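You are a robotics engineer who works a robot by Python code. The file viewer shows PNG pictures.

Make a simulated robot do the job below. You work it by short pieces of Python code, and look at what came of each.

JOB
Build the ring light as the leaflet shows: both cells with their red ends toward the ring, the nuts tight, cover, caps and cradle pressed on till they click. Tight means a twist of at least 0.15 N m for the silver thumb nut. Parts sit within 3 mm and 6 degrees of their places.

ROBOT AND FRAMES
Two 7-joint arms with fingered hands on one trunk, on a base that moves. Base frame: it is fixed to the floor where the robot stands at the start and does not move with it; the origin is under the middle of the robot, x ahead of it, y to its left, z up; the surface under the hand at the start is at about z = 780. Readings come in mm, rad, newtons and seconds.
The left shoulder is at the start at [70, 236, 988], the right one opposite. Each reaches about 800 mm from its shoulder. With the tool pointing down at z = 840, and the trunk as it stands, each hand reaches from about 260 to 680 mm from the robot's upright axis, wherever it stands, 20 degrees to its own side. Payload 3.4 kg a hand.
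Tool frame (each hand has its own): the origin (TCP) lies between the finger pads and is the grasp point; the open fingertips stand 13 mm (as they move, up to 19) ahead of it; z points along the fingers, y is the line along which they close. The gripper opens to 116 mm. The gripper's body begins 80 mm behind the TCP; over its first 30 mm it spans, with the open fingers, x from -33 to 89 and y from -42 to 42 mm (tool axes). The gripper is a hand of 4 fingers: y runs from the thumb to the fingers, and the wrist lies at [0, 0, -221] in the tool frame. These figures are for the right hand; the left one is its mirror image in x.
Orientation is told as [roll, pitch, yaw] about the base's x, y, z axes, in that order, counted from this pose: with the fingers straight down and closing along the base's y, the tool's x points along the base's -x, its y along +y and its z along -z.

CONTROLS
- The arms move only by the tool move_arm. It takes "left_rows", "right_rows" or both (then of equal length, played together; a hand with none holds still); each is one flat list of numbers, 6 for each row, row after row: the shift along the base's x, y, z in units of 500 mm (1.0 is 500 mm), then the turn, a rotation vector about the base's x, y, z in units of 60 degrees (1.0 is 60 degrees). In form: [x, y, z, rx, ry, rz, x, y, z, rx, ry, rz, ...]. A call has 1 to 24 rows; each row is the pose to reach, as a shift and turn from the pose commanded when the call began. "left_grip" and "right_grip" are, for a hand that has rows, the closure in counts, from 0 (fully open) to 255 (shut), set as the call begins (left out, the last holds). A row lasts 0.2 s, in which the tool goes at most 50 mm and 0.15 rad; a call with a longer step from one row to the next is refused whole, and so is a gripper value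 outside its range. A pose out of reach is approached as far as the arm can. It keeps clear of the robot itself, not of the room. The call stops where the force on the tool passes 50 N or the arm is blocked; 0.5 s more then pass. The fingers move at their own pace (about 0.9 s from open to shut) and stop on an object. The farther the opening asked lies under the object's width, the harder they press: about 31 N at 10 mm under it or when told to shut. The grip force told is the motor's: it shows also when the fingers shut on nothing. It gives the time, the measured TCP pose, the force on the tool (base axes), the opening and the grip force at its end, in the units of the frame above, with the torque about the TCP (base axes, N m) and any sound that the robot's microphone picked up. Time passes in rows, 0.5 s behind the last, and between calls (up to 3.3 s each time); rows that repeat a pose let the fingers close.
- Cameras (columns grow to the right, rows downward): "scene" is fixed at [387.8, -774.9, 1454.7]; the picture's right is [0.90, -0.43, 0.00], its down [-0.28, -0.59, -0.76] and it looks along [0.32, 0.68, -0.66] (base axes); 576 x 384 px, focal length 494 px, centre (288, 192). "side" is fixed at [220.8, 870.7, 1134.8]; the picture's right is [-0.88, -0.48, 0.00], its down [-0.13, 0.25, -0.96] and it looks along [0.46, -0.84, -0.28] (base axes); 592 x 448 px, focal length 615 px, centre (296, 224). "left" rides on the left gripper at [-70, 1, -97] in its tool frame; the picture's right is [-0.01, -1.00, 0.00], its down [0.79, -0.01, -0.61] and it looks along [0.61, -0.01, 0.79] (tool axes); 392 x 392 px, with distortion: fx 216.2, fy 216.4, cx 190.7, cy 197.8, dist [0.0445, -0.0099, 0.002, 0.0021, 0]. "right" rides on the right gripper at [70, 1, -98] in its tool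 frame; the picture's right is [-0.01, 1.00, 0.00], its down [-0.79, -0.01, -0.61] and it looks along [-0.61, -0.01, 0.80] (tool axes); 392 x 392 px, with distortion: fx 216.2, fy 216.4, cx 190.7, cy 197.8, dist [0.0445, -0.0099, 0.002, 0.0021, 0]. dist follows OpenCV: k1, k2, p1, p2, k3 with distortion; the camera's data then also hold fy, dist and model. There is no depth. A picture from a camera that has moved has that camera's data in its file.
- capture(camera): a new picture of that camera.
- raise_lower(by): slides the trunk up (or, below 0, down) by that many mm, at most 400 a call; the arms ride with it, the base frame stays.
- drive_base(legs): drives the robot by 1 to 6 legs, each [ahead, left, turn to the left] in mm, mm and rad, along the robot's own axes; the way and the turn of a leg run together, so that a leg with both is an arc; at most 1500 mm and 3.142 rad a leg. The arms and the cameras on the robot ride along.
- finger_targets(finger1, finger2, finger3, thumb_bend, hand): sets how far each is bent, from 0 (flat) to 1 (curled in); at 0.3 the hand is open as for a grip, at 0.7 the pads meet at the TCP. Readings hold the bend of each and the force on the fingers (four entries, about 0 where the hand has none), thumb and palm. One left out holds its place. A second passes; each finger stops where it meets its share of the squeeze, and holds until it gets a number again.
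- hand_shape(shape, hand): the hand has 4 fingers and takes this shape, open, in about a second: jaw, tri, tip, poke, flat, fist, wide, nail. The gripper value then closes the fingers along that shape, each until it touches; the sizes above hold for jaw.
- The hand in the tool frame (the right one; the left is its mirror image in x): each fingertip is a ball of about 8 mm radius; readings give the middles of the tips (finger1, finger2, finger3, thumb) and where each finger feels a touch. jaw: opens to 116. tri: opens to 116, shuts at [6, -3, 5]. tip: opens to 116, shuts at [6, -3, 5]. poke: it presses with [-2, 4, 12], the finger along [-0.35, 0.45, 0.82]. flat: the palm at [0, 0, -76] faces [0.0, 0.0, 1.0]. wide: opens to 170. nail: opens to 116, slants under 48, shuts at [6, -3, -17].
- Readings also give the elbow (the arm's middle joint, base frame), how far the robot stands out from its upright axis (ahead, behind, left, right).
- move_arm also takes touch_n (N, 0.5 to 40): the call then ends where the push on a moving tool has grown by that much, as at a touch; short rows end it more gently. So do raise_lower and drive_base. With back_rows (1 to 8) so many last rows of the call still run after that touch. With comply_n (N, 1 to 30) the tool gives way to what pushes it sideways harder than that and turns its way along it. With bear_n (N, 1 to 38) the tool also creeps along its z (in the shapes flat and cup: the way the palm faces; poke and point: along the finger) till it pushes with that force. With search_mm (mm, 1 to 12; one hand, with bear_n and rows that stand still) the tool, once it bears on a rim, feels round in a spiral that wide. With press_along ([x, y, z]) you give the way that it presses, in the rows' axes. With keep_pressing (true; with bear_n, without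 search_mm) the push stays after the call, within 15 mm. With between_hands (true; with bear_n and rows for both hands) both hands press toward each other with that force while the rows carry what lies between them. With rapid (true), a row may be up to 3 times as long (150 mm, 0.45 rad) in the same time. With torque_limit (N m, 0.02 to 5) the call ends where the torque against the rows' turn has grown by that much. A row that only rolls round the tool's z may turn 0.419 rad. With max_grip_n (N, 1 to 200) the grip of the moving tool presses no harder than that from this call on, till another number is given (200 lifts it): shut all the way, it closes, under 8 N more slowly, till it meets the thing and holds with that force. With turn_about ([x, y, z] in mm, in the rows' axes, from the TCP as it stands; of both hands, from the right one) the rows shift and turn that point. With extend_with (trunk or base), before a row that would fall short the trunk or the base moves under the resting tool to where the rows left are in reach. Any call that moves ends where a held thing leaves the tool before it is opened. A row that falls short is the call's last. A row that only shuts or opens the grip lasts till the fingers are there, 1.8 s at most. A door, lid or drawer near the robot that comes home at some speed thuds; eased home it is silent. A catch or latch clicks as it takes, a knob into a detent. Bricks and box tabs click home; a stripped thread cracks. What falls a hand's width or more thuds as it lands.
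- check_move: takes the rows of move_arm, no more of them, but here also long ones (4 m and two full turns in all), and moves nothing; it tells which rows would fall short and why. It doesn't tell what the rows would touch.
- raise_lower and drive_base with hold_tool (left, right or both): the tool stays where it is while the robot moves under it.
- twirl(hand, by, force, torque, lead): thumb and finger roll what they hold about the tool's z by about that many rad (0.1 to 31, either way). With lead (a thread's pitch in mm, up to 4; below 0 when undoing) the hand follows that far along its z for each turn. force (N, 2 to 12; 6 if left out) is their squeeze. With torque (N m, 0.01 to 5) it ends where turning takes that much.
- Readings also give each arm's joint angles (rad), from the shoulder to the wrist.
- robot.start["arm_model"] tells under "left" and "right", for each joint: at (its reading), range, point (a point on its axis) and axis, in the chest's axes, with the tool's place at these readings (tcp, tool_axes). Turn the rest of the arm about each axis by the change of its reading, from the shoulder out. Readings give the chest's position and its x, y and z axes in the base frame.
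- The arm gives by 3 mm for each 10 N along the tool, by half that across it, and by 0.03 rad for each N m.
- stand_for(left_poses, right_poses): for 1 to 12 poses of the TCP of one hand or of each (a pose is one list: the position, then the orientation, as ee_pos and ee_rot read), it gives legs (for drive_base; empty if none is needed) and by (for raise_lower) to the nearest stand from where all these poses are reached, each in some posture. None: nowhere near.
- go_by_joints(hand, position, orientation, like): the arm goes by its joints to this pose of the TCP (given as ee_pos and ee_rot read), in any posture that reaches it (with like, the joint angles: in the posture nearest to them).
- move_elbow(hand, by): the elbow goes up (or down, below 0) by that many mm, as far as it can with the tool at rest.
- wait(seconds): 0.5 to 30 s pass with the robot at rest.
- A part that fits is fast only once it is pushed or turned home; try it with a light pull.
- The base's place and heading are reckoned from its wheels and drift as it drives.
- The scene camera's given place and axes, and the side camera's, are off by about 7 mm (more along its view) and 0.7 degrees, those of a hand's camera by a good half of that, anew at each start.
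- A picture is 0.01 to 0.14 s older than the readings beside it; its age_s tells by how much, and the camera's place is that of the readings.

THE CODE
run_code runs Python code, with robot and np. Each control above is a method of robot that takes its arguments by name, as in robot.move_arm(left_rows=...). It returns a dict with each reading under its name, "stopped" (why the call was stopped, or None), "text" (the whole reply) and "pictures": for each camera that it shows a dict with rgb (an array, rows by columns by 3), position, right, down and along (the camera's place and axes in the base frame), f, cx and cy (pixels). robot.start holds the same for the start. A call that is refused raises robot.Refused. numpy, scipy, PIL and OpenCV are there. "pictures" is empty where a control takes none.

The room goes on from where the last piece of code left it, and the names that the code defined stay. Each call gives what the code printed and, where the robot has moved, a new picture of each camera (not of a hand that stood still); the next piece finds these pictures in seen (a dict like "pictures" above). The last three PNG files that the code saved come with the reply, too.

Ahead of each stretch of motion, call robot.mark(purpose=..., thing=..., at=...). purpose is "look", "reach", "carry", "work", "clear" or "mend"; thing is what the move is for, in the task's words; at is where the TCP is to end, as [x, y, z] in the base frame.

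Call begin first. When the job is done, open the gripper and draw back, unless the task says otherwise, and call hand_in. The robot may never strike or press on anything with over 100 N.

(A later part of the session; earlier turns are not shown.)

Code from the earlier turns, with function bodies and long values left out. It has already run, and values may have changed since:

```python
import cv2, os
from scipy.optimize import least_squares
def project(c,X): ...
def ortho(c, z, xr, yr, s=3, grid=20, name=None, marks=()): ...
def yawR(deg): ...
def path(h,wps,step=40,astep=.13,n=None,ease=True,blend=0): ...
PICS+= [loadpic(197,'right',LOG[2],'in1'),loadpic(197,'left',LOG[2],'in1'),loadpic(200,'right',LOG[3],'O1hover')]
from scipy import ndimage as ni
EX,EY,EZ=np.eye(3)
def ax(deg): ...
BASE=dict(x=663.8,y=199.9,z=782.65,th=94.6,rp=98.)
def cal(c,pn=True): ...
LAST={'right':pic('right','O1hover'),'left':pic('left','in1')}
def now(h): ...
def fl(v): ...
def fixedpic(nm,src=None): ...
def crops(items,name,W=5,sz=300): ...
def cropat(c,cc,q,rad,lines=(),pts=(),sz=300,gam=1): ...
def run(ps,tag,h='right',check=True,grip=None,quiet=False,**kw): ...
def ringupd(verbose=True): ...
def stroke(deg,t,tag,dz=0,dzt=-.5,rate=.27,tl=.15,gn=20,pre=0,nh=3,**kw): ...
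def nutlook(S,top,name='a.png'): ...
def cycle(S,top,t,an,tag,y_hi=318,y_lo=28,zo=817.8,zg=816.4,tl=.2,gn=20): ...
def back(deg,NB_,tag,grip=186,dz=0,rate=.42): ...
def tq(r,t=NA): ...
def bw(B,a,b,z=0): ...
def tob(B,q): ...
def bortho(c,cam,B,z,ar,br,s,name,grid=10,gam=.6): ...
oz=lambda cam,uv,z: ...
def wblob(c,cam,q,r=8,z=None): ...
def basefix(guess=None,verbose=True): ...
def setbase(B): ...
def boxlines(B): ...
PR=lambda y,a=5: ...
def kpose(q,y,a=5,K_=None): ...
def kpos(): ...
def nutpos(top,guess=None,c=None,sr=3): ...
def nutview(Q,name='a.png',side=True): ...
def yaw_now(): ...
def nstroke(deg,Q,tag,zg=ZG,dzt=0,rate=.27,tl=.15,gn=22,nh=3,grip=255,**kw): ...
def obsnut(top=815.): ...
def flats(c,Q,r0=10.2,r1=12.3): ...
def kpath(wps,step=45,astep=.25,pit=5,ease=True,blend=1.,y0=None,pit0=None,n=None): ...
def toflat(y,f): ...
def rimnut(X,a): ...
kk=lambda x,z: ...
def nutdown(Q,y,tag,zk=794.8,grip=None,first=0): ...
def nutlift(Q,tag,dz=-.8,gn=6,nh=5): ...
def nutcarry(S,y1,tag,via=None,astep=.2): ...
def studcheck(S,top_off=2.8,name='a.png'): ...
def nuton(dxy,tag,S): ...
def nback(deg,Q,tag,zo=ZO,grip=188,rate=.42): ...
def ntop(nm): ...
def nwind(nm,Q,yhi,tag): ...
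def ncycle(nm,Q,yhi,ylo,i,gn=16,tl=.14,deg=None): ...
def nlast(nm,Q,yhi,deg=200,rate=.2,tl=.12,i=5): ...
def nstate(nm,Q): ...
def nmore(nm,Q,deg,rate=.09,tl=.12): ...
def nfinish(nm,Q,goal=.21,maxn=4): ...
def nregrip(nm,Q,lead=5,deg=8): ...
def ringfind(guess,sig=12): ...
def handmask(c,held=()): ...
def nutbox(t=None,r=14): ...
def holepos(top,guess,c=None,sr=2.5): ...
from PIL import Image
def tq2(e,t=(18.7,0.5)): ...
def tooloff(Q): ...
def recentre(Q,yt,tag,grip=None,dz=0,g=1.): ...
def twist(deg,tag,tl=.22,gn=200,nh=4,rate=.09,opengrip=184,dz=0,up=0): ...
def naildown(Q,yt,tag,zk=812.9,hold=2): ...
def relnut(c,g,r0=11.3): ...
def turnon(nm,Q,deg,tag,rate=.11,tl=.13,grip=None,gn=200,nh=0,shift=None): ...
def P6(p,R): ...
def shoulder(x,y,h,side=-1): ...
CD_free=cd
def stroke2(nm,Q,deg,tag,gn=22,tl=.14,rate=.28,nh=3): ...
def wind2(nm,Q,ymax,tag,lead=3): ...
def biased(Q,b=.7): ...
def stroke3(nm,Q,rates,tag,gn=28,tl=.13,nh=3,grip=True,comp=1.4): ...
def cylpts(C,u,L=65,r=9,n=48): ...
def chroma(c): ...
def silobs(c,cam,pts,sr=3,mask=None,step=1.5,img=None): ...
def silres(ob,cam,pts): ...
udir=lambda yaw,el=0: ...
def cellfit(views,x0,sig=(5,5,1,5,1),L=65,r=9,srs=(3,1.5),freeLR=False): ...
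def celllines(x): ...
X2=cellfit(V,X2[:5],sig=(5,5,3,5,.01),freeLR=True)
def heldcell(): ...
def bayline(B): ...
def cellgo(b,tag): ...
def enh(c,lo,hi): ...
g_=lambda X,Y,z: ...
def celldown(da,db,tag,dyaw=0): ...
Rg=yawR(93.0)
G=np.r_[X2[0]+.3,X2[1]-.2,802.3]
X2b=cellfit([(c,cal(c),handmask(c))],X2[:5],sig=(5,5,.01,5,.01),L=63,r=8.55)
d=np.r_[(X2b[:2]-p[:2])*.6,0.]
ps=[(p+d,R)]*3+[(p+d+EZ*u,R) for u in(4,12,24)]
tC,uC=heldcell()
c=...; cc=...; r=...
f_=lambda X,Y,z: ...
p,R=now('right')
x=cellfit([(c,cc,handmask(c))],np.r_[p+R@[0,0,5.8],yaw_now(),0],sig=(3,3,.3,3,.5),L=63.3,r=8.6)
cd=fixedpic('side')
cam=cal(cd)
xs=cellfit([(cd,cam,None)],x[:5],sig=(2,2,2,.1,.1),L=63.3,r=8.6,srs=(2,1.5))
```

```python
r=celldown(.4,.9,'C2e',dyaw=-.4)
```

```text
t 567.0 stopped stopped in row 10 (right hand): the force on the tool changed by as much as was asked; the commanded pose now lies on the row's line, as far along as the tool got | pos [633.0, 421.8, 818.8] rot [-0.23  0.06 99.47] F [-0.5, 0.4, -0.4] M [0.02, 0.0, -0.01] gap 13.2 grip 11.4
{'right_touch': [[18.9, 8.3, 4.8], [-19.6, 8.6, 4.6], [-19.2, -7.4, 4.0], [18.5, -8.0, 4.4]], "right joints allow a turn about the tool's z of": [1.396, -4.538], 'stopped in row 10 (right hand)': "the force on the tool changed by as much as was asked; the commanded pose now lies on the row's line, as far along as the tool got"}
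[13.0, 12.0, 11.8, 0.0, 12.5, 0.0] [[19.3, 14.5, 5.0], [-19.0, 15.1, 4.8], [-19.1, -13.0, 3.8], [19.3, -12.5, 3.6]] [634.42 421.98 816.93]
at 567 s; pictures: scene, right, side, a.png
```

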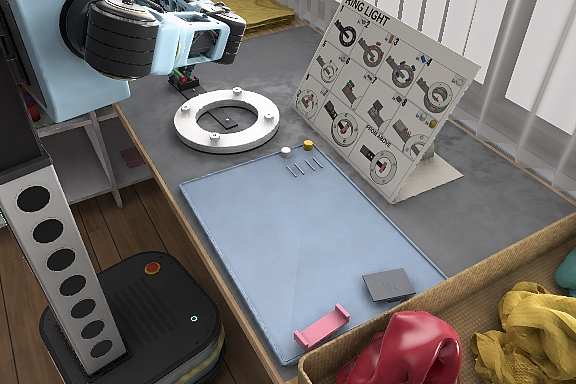

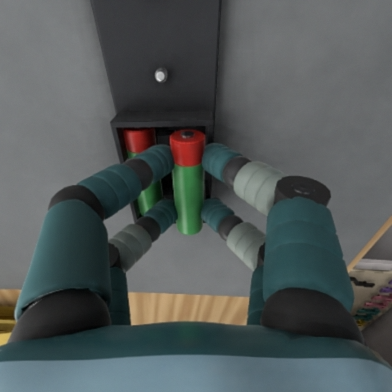

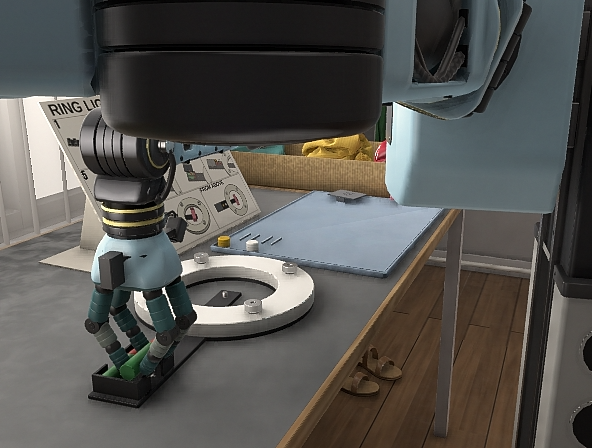

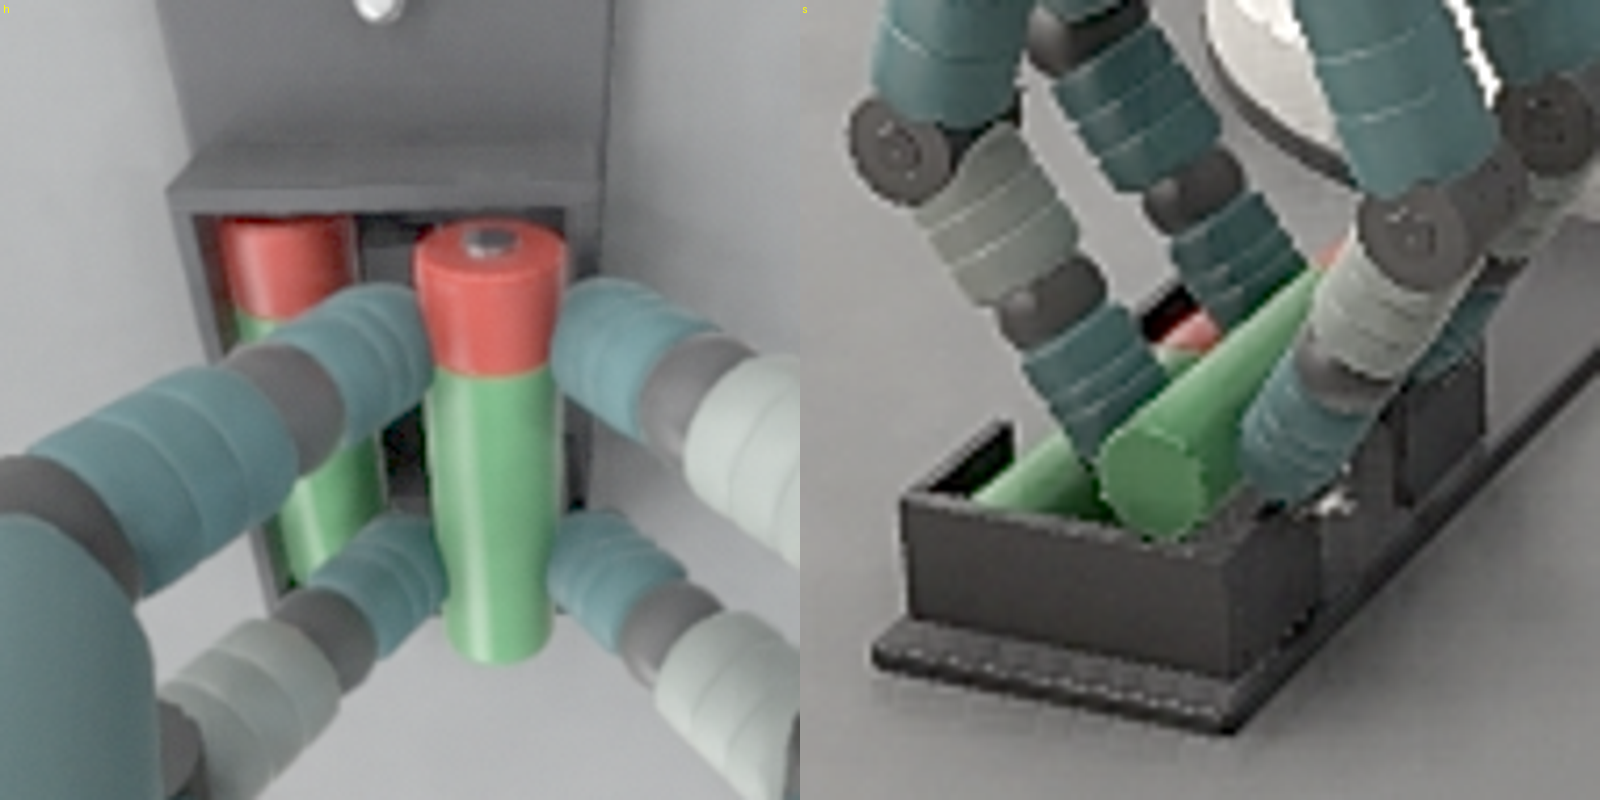

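```python
p,R=now('right');robot.mark(purpose='clear',thing='cell',at=fl(p+EZ*30))
r=run([(p,R),(p,R),(p+EZ*8,R),(p+EZ*26,R)],'C2r',grip=203);c=LAST['right'];cc=cal(c)
cd=fixedpic('side');crops([(cropat(c,cc,bw(BASE,232,0,10),55,[],sz=800,gam=.5),'h'),(cropat(cd,cal(cd),bw(BASE,232,0,20),55,[],sz=800,gam=.6),'s')],'a.png',2,800)
x=cellfit([(c,cc,handmask(c))],np.r_[bw(BASE,232,14.5,9),BASE['th'],0],sig=(3,3,3,3,3),L=63.3,r=8.6);print(tob(BASE,x[:3]))
```

```text
t 569.0 stopped None | pos [634.7, 423.1, 844.8] rot [-0.4   0.06 99.47] F [-0.6, 0.0, 1.0] M [0.02, -0.01, -0.01] gap 23.2 grip 0.1
{"right joints allow a turn about the tool's z of": [1.396, -4.538]}
cell [635.27 424.78 793.25  99.22  -8.6   63.3    8.6 ] [(103, 0.53)]
[234.44  13.19   8.36]
at 569 s; pictures: scene, right, side, a.png
```

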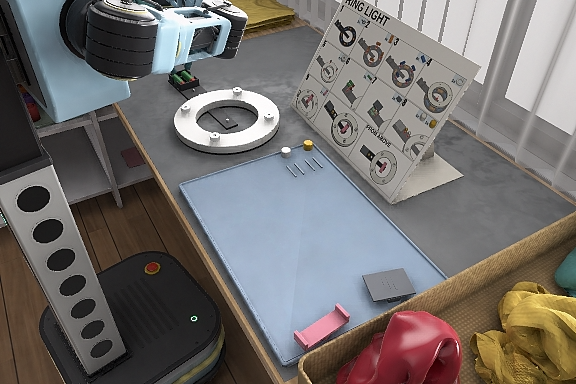

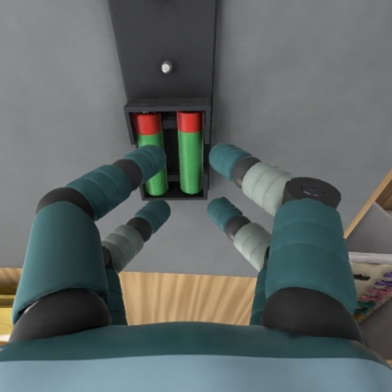

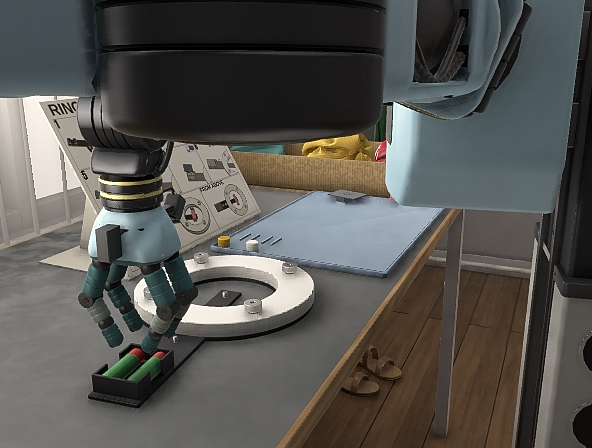

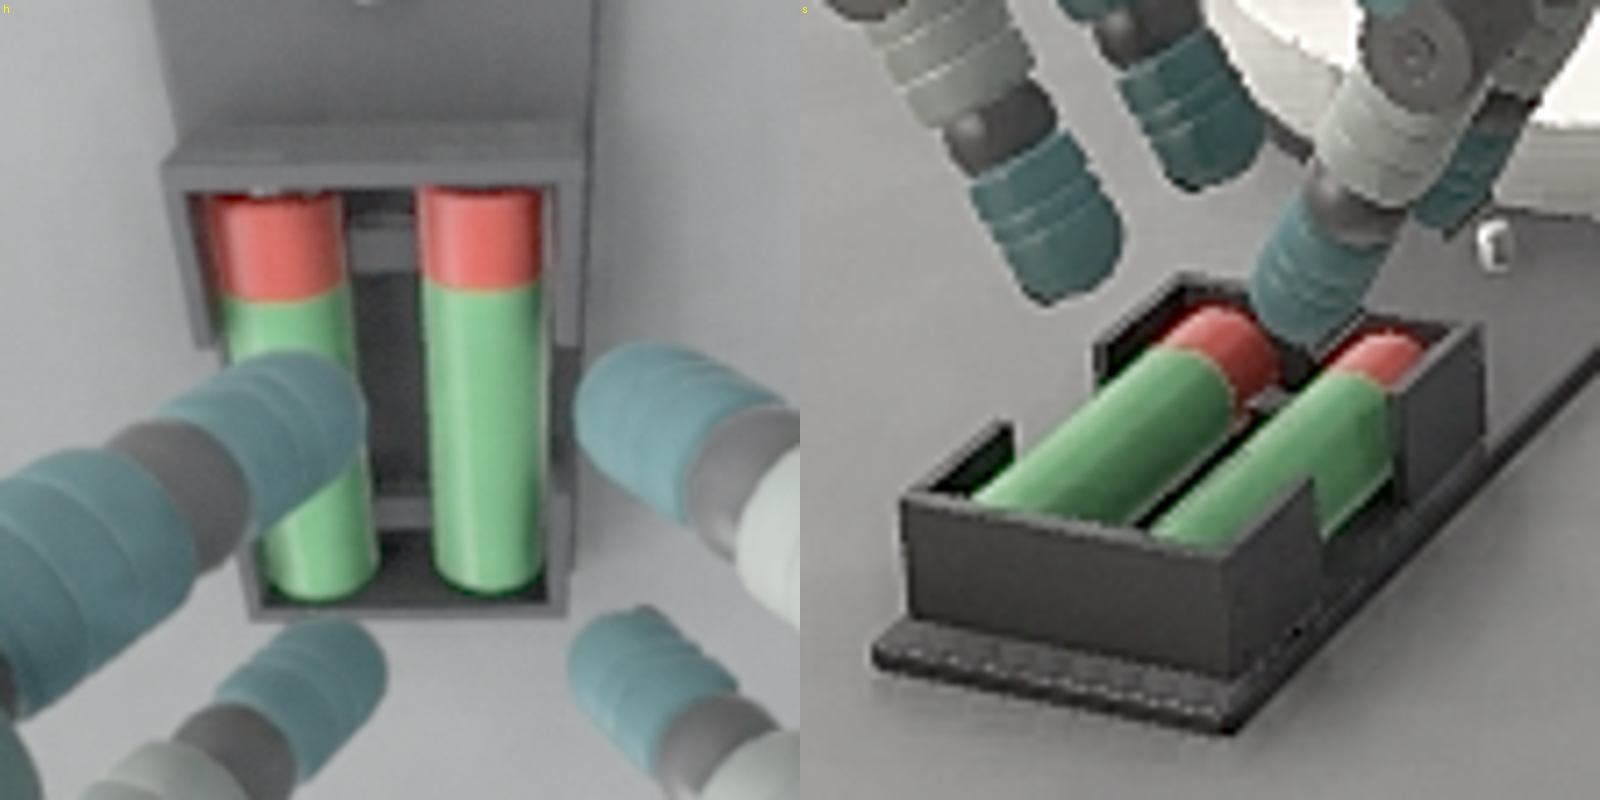

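```python
def bytr(tag):return [c for c in PICS if c['tag']==tag and c['hand']=='right'][-1]
cd=fixedpic('side');cs=fixedpic('scene');CV=np.array([755,-390,795.])
vs=[bytr('up3'),bytr('st2'),bytr('N3b'),bytr('N3d'),bytr('N4b'),cd,cs,CD_free]
crops([(cropat(v,cal(v),CV,52,[],sz=500,gam=.7),v['tag']) for v in vs],'a.png',4,500)
c=bytr('st2');ortho(cal(c),799.5,(700,810),(-445,-335),s=8,grid=10,name='b.png');None
```

```text
at 569 s; pictures: a.png, b.png
```

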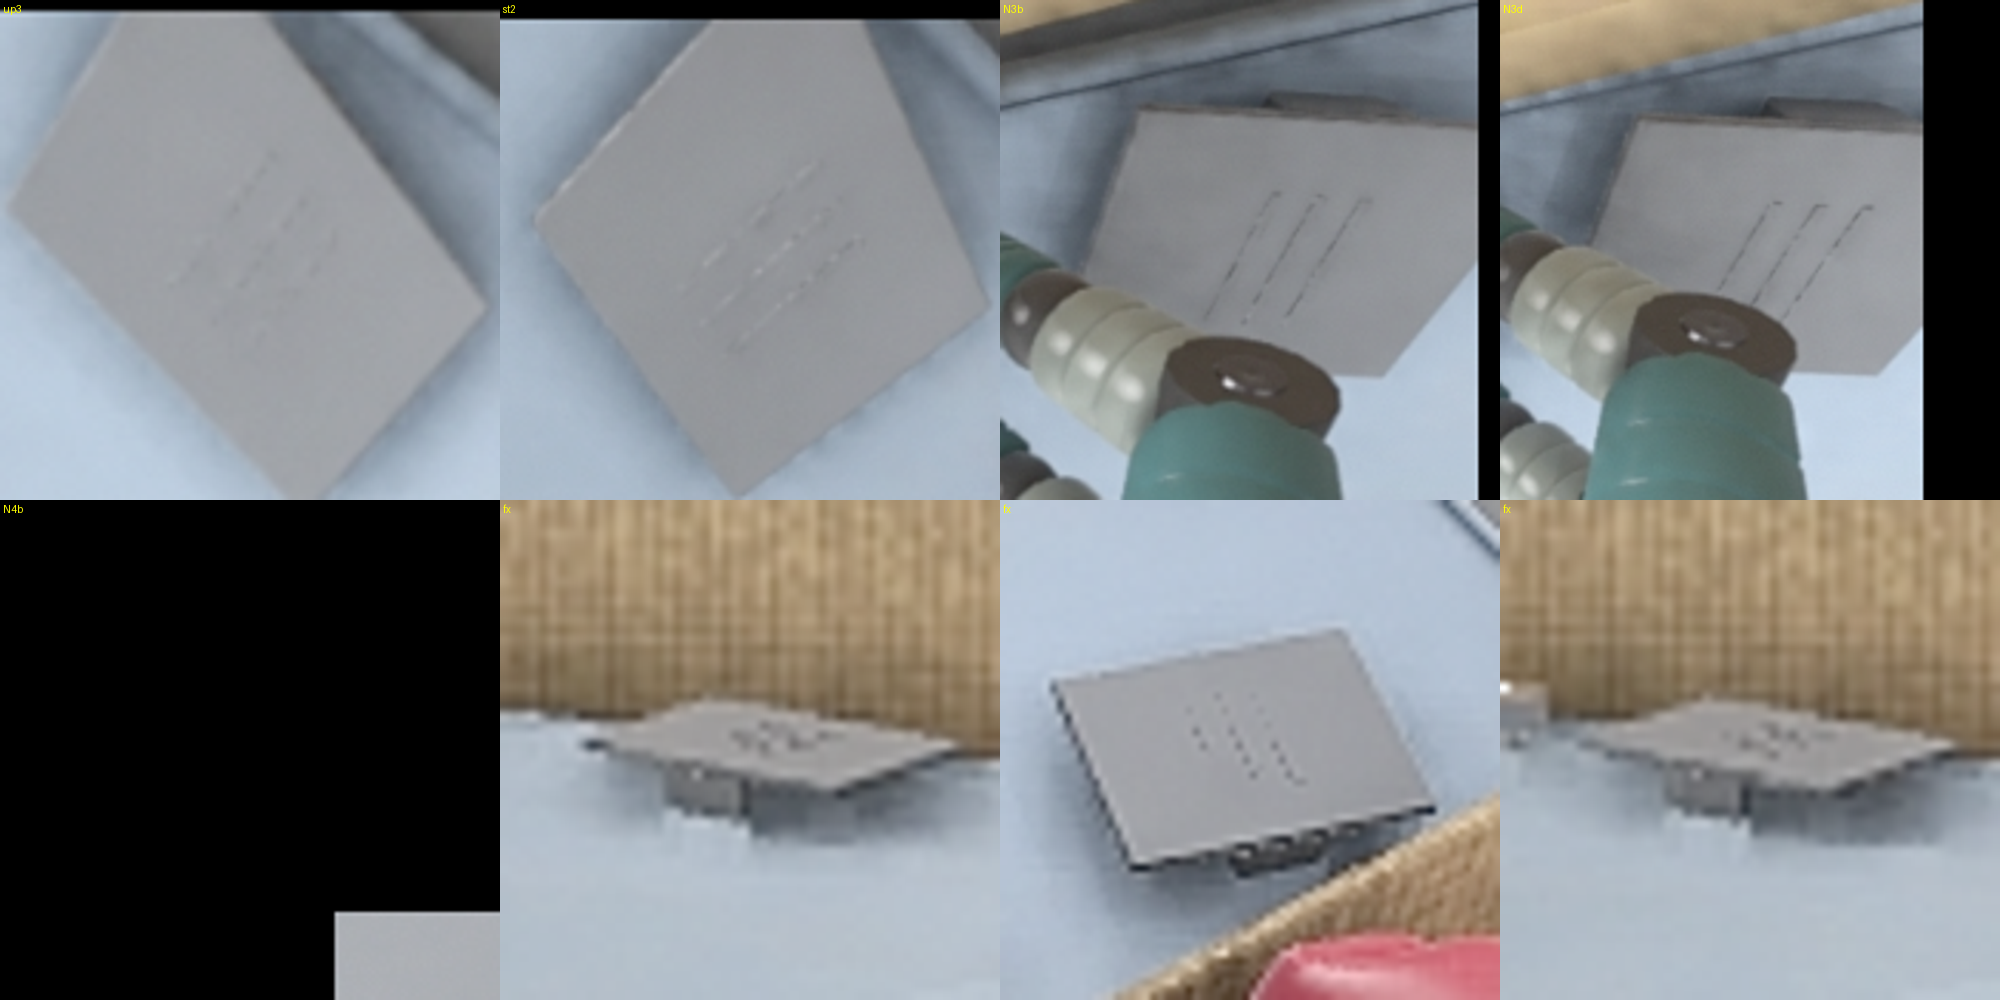

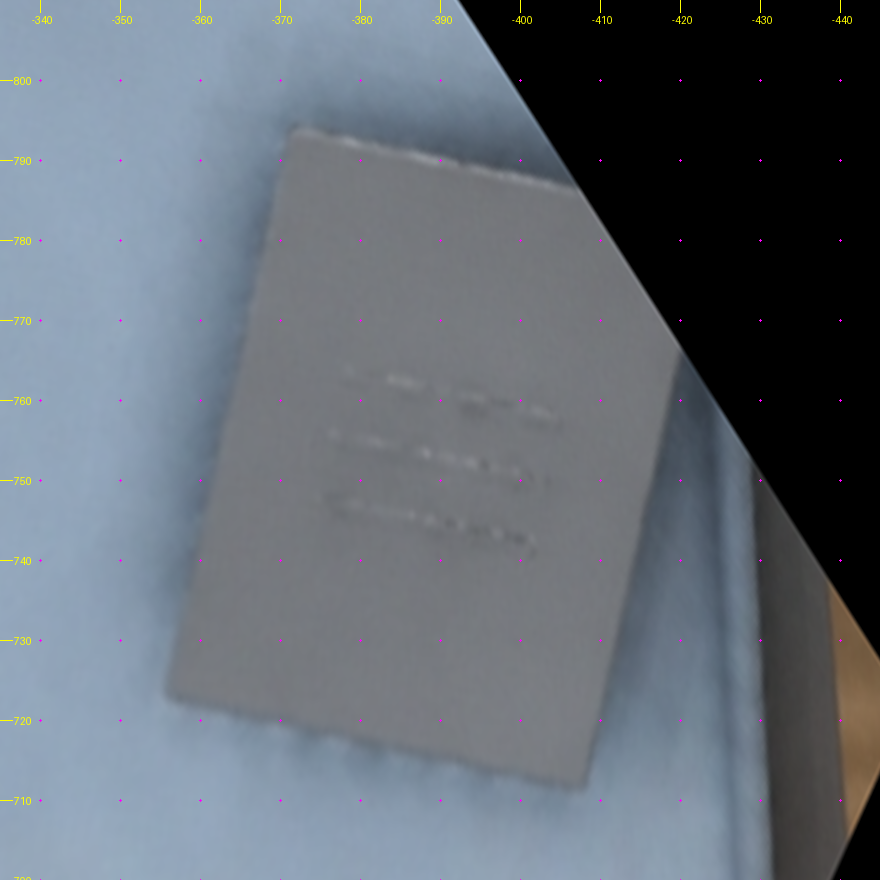

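```python
c=bytr('N3a');print('red cloth',[oz(cal(c),np.array(u,float),880) for u in((357,150),(370,105),(365,190))])
p,R=now('right');CVc=np.array([752.7,-389.9,799.5]);Rg=yawR(77.5)
robot.mark(purpose='reach',thing='cover',at=fl(CVc+EZ*3))
ps=path('right',[(np.r_[p[:2]+[8,-35],868],None),(np.r_[CVc[:2]+[-3,50],872],Rg),(np.r_[CVc[:2],850],Rg)],step=48,astep=.13,blend=.7);print(len(ps))
r=run(ps,'CVa',grip=66,rapid=True);c=LAST['right']
ortho(cal(c),799.5,(700,810),(-445,-335),s=8,grid=10,name='b.png');None
```

```text
red cloth [array([ 810.35, -465.29,  880.  ]), array([ 823.73, -473.18,  880.  ]), array([ 788.91, -460.95,  880.  ])]
19
t 573.9 stopped None | pos [751.1, -388.0, 849.9] rot [-0.06 -0.06 77.29] F [-0.4, 0.4, -0.8] M [-0.04, 0.02, -0.01] gap 85.0 grip 0.0
{"right joints allow a turn about the tool's z of": [2.967, -2.967]}
at 574 s; pictures: scene, right, side, b.png
```

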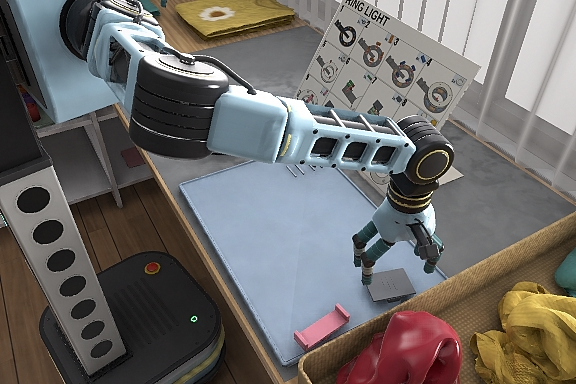

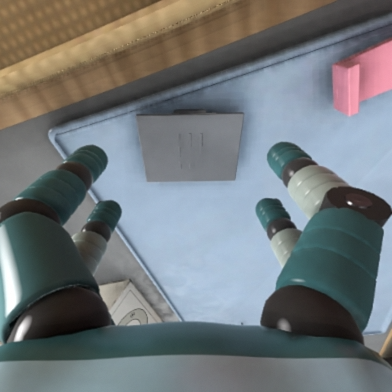

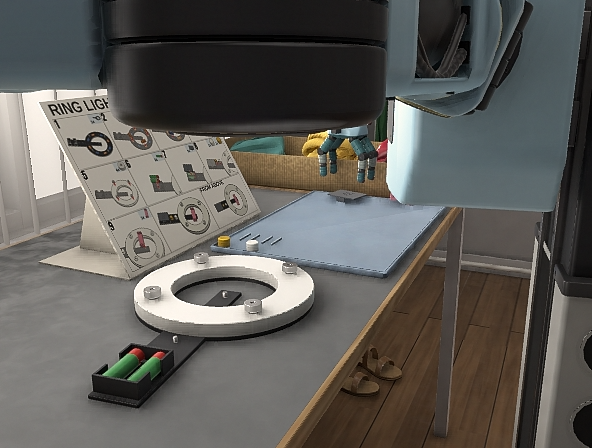

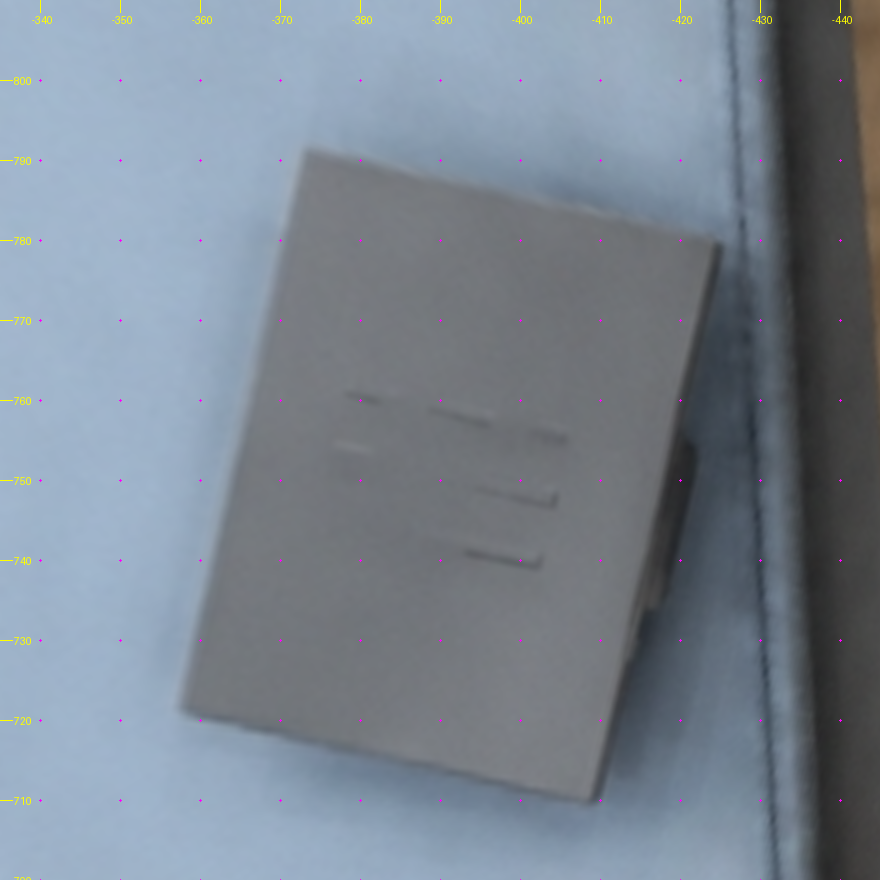

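```python
def rectpts(x,L,W,n=14,inset=2.):
    e1,e2=ax(x[3]);out=[]
    for s in(1,-1):
        for u in np.linspace(-L/2+inset,L/2-inset,n):out.append((u/L,s*.5,0,s))
        for v in np.linspace(-W/2+inset,W/2-inset,n):out.append((s*.5,v/W,s,0))
    return np.array(out)
def rectobs(c,cam,x,sr=2.5,mask=None,minc=8,th=2.):
    e1,e2=ax(x[3]);g=np.asarray(c['rgb']).astype(np.float32);ob=[];ss=np.arange(-sr-1,sr+1.01,.25);Hh,Ww=g.shape[:2]
    for a,b,na,nb in rectpts(x,x[4],x[5]):
        n=e1*na+e2*nb;X=x[:3]+e1*a*x[4]+e2*b*x[5];front=(cam['position']-X)@n>0;dz=-th if front else 0;X=X+EZ*dz
        if front and nb and abs(a*x[4])<16:continue
        u=project(cam,X);t=project(cam,X+np.cross(EZ,n)*.3)-u;nn=np.array([t[1],-t[0]]);nn/=np.linalg.norm(nn);nn*=np.sign(nn@(project(cam,X+n*.3)-u));p_=u+ss[:,None]*nn
        if p_.min()<2 or p_[:,0].max()>Ww-3 or p_[:,1].max()>Hh-3:continue
        if mask is not None and mask[p_[:,1].astype(int),p_[:,0].astype(int)].any():continue
        v=ni.map_coordinates(g[...,2]-g[...,0],[p_[:,1],p_[:,0]],order=3);dv=ni.gaussian_filter1d(v,2,order=1);j=4+dv[4:-4].argmax()
        if j<=4 or j>=len(ss)-5 or v[j+4]-v[j-4]<minc:continue
        ob.append((a,b,dz,*(u+nn*ss[j]),*nn))
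    return np.array(ob)
def rectres(ob,cam,x):
    e1,e2=ax(x[3]);X=x[:3]+ob[:,0:1]*x[4]*e1+ob[:,1:2]*x[5]*e2+ob[:,2:3]*EZ;return ((project(cam,X)-ob[:,3:5])*ob[:,5:7]).sum(1)
vs=[bytr(t) for t in('CVa','st2','up3','N3b','N3d')]+[fixedpic('scene')];cams_=[cal(v) for v in vs]
x=np.r_[751,-391,799,-12.4,72.5,53.3,np.zeros(3*len(vs))]
def sh_(cam,d):
    e=dict(cam);e['position']=cam['position']+d;return e
for sr in(4,2,1.5):
    obs=[rectobs(v,sh_(cm,x[6+3*i:9+3*i]),x,sr,handmask(v) if v['hand']=='right' else None) for i,(v,cm) in enumerate(zip(vs,cams_))]
    x=least_squares(lambda x:np.concatenate([rectres(o,sh_(cm,x[6+3*i:9+3*i]),x)/.7 for i,(o,cm) in enumerate(zip(obs,cams_)) if len(o)]+[x[6:]/1.]),x,loss='soft_l1').x
print(x[:6],x[6:].reshape(-1,3),[len(o) for o in obs]);XCV=x.copy()
Rg=yawR(77.5);pts=[np.r_[x[:2],803]+Rg@np.array(t) for t in([89,-20,-80],[89,20,-80],[60,20,-80],[60,-20,-80],[89,-20,-80])];print(pts)
cs=fixedpic('scene');crops([(cropat(cs,cal(cs),np.array([720,-490,870.]),110,[np.array(pts)],sz=700),''),(cropat(CD_free,cal(CD_free),np.array([700,-490,870.]),130,[np.array(pts)],sz=700),''),(cropat(vs[0],cams_[0],x[:3]+[0,-27,-5],25,[],sz=700,gam=.7),'')],'a.png',3,700)
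```

```text
[ 752.19 -389.95  799.49  -12.48   73.5    54.19] [[ 1.45  0.61  1.21]
 [-0.42 -0.23  0.03]
 [-1.45  0.07 -0.18]
 [ 0.08 -0.   -0.5 ]
 [ 0.28 -0.06 -0.06]
 [ 0.03 -0.32 -0.12]] [50, 47, 41, 11, 4, 39]
[array([ 752.45, -481.17,  883.  ]), array([ 713.4 , -472.51,  883.  ]), array([ 719.68, -444.2 ,  883.  ]), array([ 758.73, -452.85,  883.  ]), array([ 752.45, -481.17,  883.  ])]
at 574 s; pictures: none, as the robot has not moved
```

```python
print(os.getcwd(),Image.open('a.png').size)
Image.open('a.png').resize((1800,600)).save('c.png')
```

```text
/workdir/runs/start0 (2100, 700)
at 574 s; pictures: c.png
```

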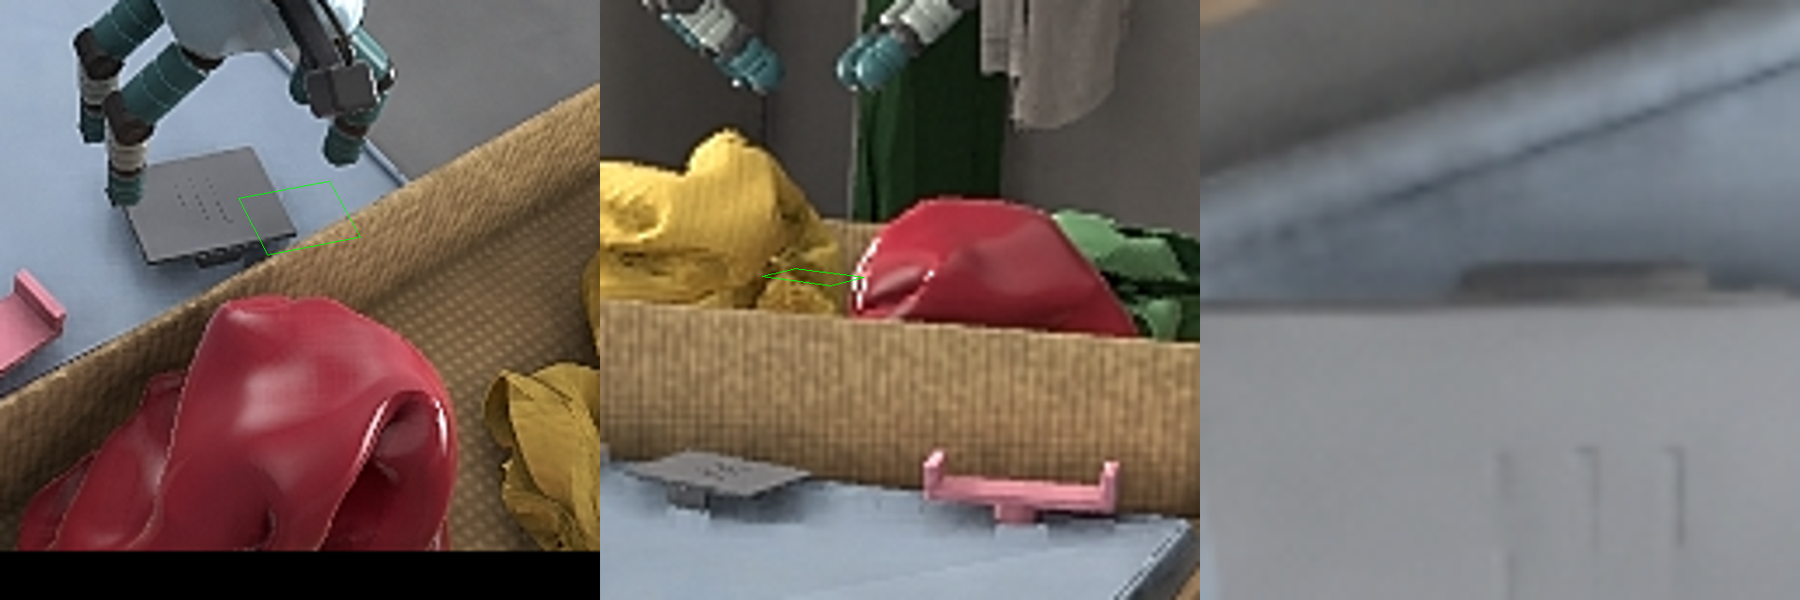

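```python
c=LAST['right'];c['pn']=np.r_[XCV[6:9],0,0,0];p,R=now('right');print(p)
Rg=yawR(77.5);G=np.r_[XCV[:2],803.3]-Rg[:,0]*2.5
ps=[(np.r_[p[:2]+(G[:2]-p[:2])*u,z],Rg) for u,z in((.5,843),(1,830),(1,818),(1,810),(1,805),(1,G[2]))]
r=run(ps,'CVd',grip=70);c=LAST['right']
def coverfit(c,x0,sig=(3,3,2,3),mask=None,srs=(4,2,1.5),tilt=False):
    cm=cal(c);x=np.r_[x0[:4],73.5,54.2];x00=x.copy();M=handmask(c) if mask is None else mask
    for sr in srs:
        ob=rectobs(c,cm,x,sr,M);x[:4]=least_squares(lambda y:np.r_[rectres(ob,cm,np.r_[y,73.5,54.2])/.7,(y-x00[:4])/sig],x[:4],loss='soft_l1').x
    print('cover',x[:4],len(ob),rectres(ob,cm,x).std());return x
def coverlines(x):
    e1,e2=ax(x[3]);cs_=[x[:3]+e1*a*x[4]/2+e2*b*x[5]/2 for a,b in((1,1),(1,-1),(-1,-1),(-1,1),(1,1))];return [np.array(cs_)]
x=coverfit(c,XCV);p,R=now('right');print(p,R.T@(x[:3]-p),yaw_now(),r['right_fingertips']);cropat(c,cal(c),x[:3],65,coverlines(x),sz=900).save('a.png')
```

```text
[ 753.88 -388.46  849.14]
t 575.4 stopped None | pos [748.7, -388.4, 805.0] rot [ 0.06 -0.06 77.29] F [-0.7, 0.4, 0.2] M [0.01, 0.0, -0.01] gap 83.3 grip 0.0
{"right joints allow a turn about the tool's z of": [2.967, -2.967]}
cover [ 752.5  -389.16  798.77  -12.65] 41 0.18191403217720847
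[ 751.48 -387.78  802.82] [ 1.13 -1.3   4.05] 77.26646718935716 [[19.1, 50.3, 4.7], [-18.5, 50.0, 4.7], [-18.9, -49.9, 5.3], [19.0, -49.9, 3.7]]
at 575 s; pictures: scene, right, side, a.png
```

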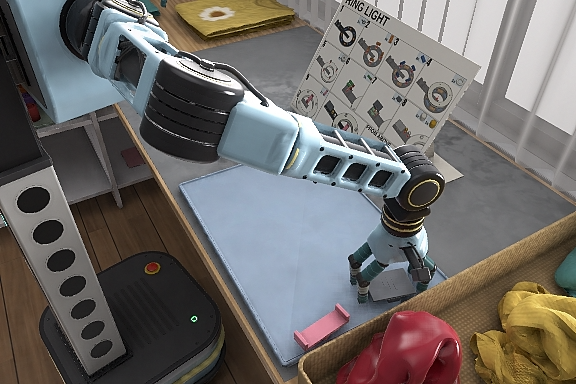

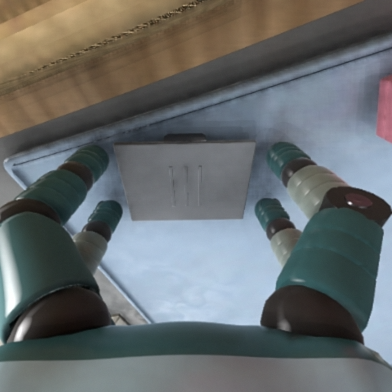

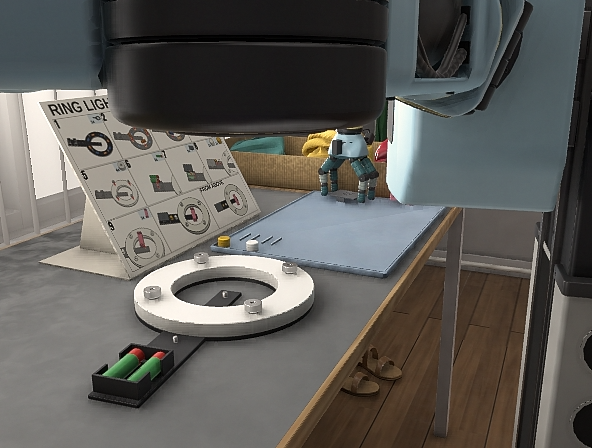

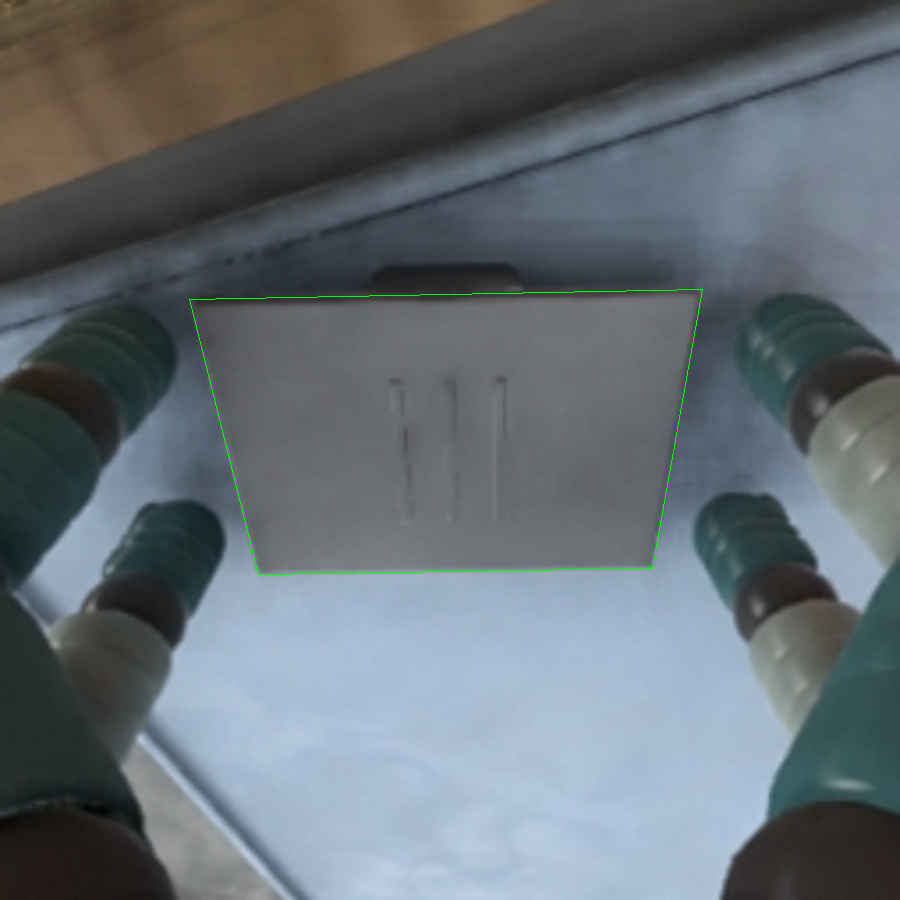

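```python
p,R=now('right');d=R[:,1]*-1.5-EZ*.3
ps=[(p+d,R)]*4+[(p+d+EZ*u,R) for u in(4,12,24)]
robot.mark(purpose='carry',thing='cover',at=fl(bw(BASE,232.2,0,25)))
r=run(ps,'CVl',grip=255,max_grip_n=10);c=LAST['right'];print(r['right_finger forces'],r['right_fingertips'])
p,R=now('right');x=coverfit(c,np.r_[p+R@[1.1,.2,4.],yaw_now()-90]);print(R.T@(x[:3]-p));cropat(c,cal(c),x[:3],65,coverlines(x),sz=900).save('a.png')
```

```text
t 577.2 stopped None | pos [750.1, -389.4, 828.4] rot [-0.06 -0.06 77.29] F [0.2, -1.2, 0.1] M [-0.04, 0.02, 0.04] gap 67.7 grip 9.9
{'right_touch': [[19.3, 36.4, 4.5], [-17.9, 36.7, 5.4], [-19.5, -36.8, 5.0], [18.7, -36.0, 4.0]], "right joints allow a turn about the tool's z of": [2.967, -2.967]}
[9.5, 9.2, 8.5, 0.0, 10.2, 0.1] [[19.8, 43.0, 4.7], [-19.8, 42.0, 4.0], [-18.9, -41.9, 4.6], [18.6, -42.1, 4.1]]
cover [ 753.76 -390.01  823.38  -13.48] 28 0.1474266241634519
[ 0.71 -0.11  3.72]
at 577 s; pictures: scene, right, side, a.png
```

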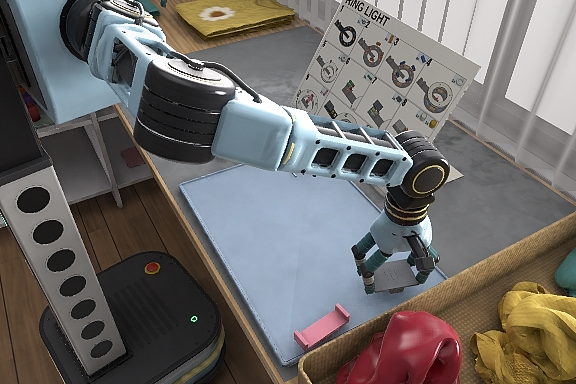

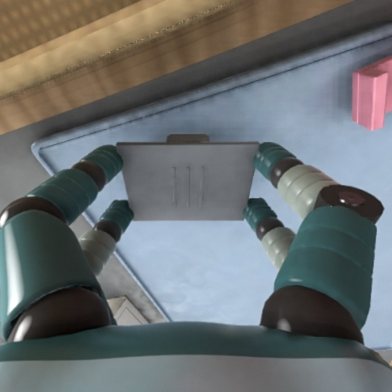

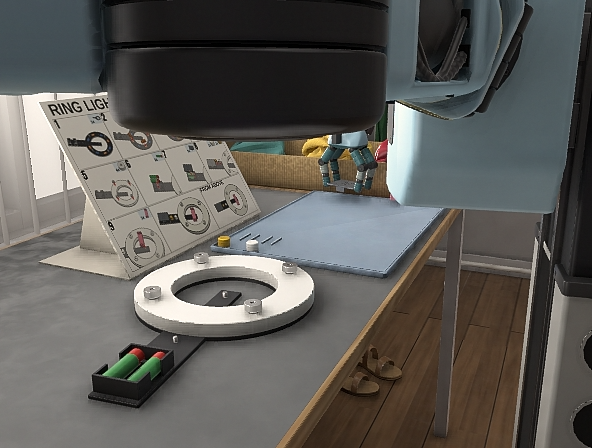

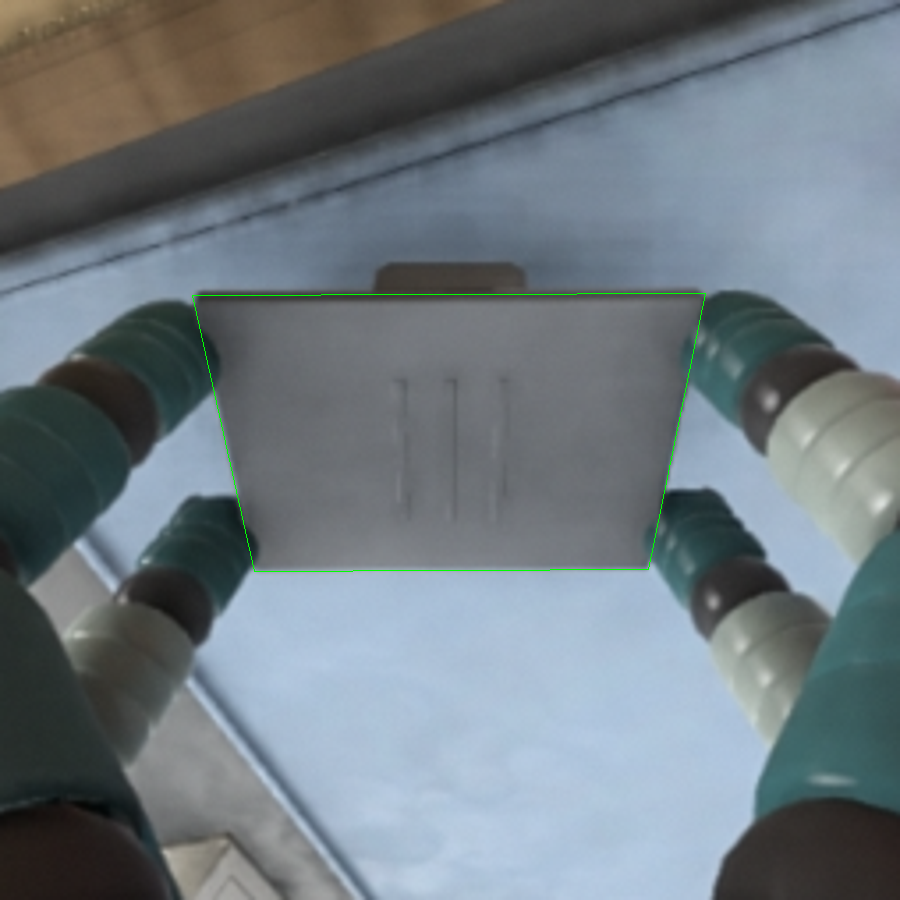

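```python
tV=R.T@(x[:3]-p);dyV=x[3]-(yaw_now()-90)
yt=BASE['th']+90-dyV;Rt=yawR(yt);Tg=bw(BASE,232.2,-.7,0)-Rt@[tV[0],tV[1],0];Tg[2]=838
y0=yaw_now()
ps=path('right',[(np.r_[p[:2]+[-5,35],862],yawR(y0+4)),(np.array([705,20,870.]),yawR((y0+yt)/2)),(np.r_[Tg[:2]+[8,-50],862],Rt),(Tg,Rt)],step=48,astep=.13,blend=.7);print(len(ps))
r=run(ps,'CVc',rapid=True);c=LAST['right'];cc=cal(c);print(r['right_finger forces'])
def boxl(B,a0=232.2,b0=-.7,z=19):
    L=[]
    for sg in(1,-1):
        for b_ in(27.1,):
            L.append(bw(B,a0+np.array([-36.7,-36.7,-12.5,-12.5,12.5,12.5,36.7,36.7]),[b0+sg*b_]*8,[0,z,z,0,0,z,z,0]))
    return L
cd=fixedpic('side');crops([(cropat(c,cc,bw(BASE,232,-10,25),62,boxl(BASE),sz=950,gam=.5),'h'),(cropat(cd,cal(cd),bw(BASE,232,0,25),60,boxl(BASE),sz=950,gam=.6),'s')],'a.png',2,950)
```

```text
19
t 581.5 stopped None | pos [643.7, 426.6, 839.5] rot [   0.23   -0.23 -169.42] F [0.3, 0.3, 0.9] M [-0.06, 0.01, -0.01] gap 66.9 grip 9.9
{'right_touch': [[19.7, 37.4, 5.6], [-18.4, 36.1, 4.7], [-18.6, -37.1, 5.2], [18.7, -35.7, 4.8]], "right joints allow a turn about the tool's z of": [2.618, -2.967]}
[9.0, 9.1, 8.3, 0.0, 9.8, 0.0]
at 581 s; pictures: scene, right, side, a.png
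```

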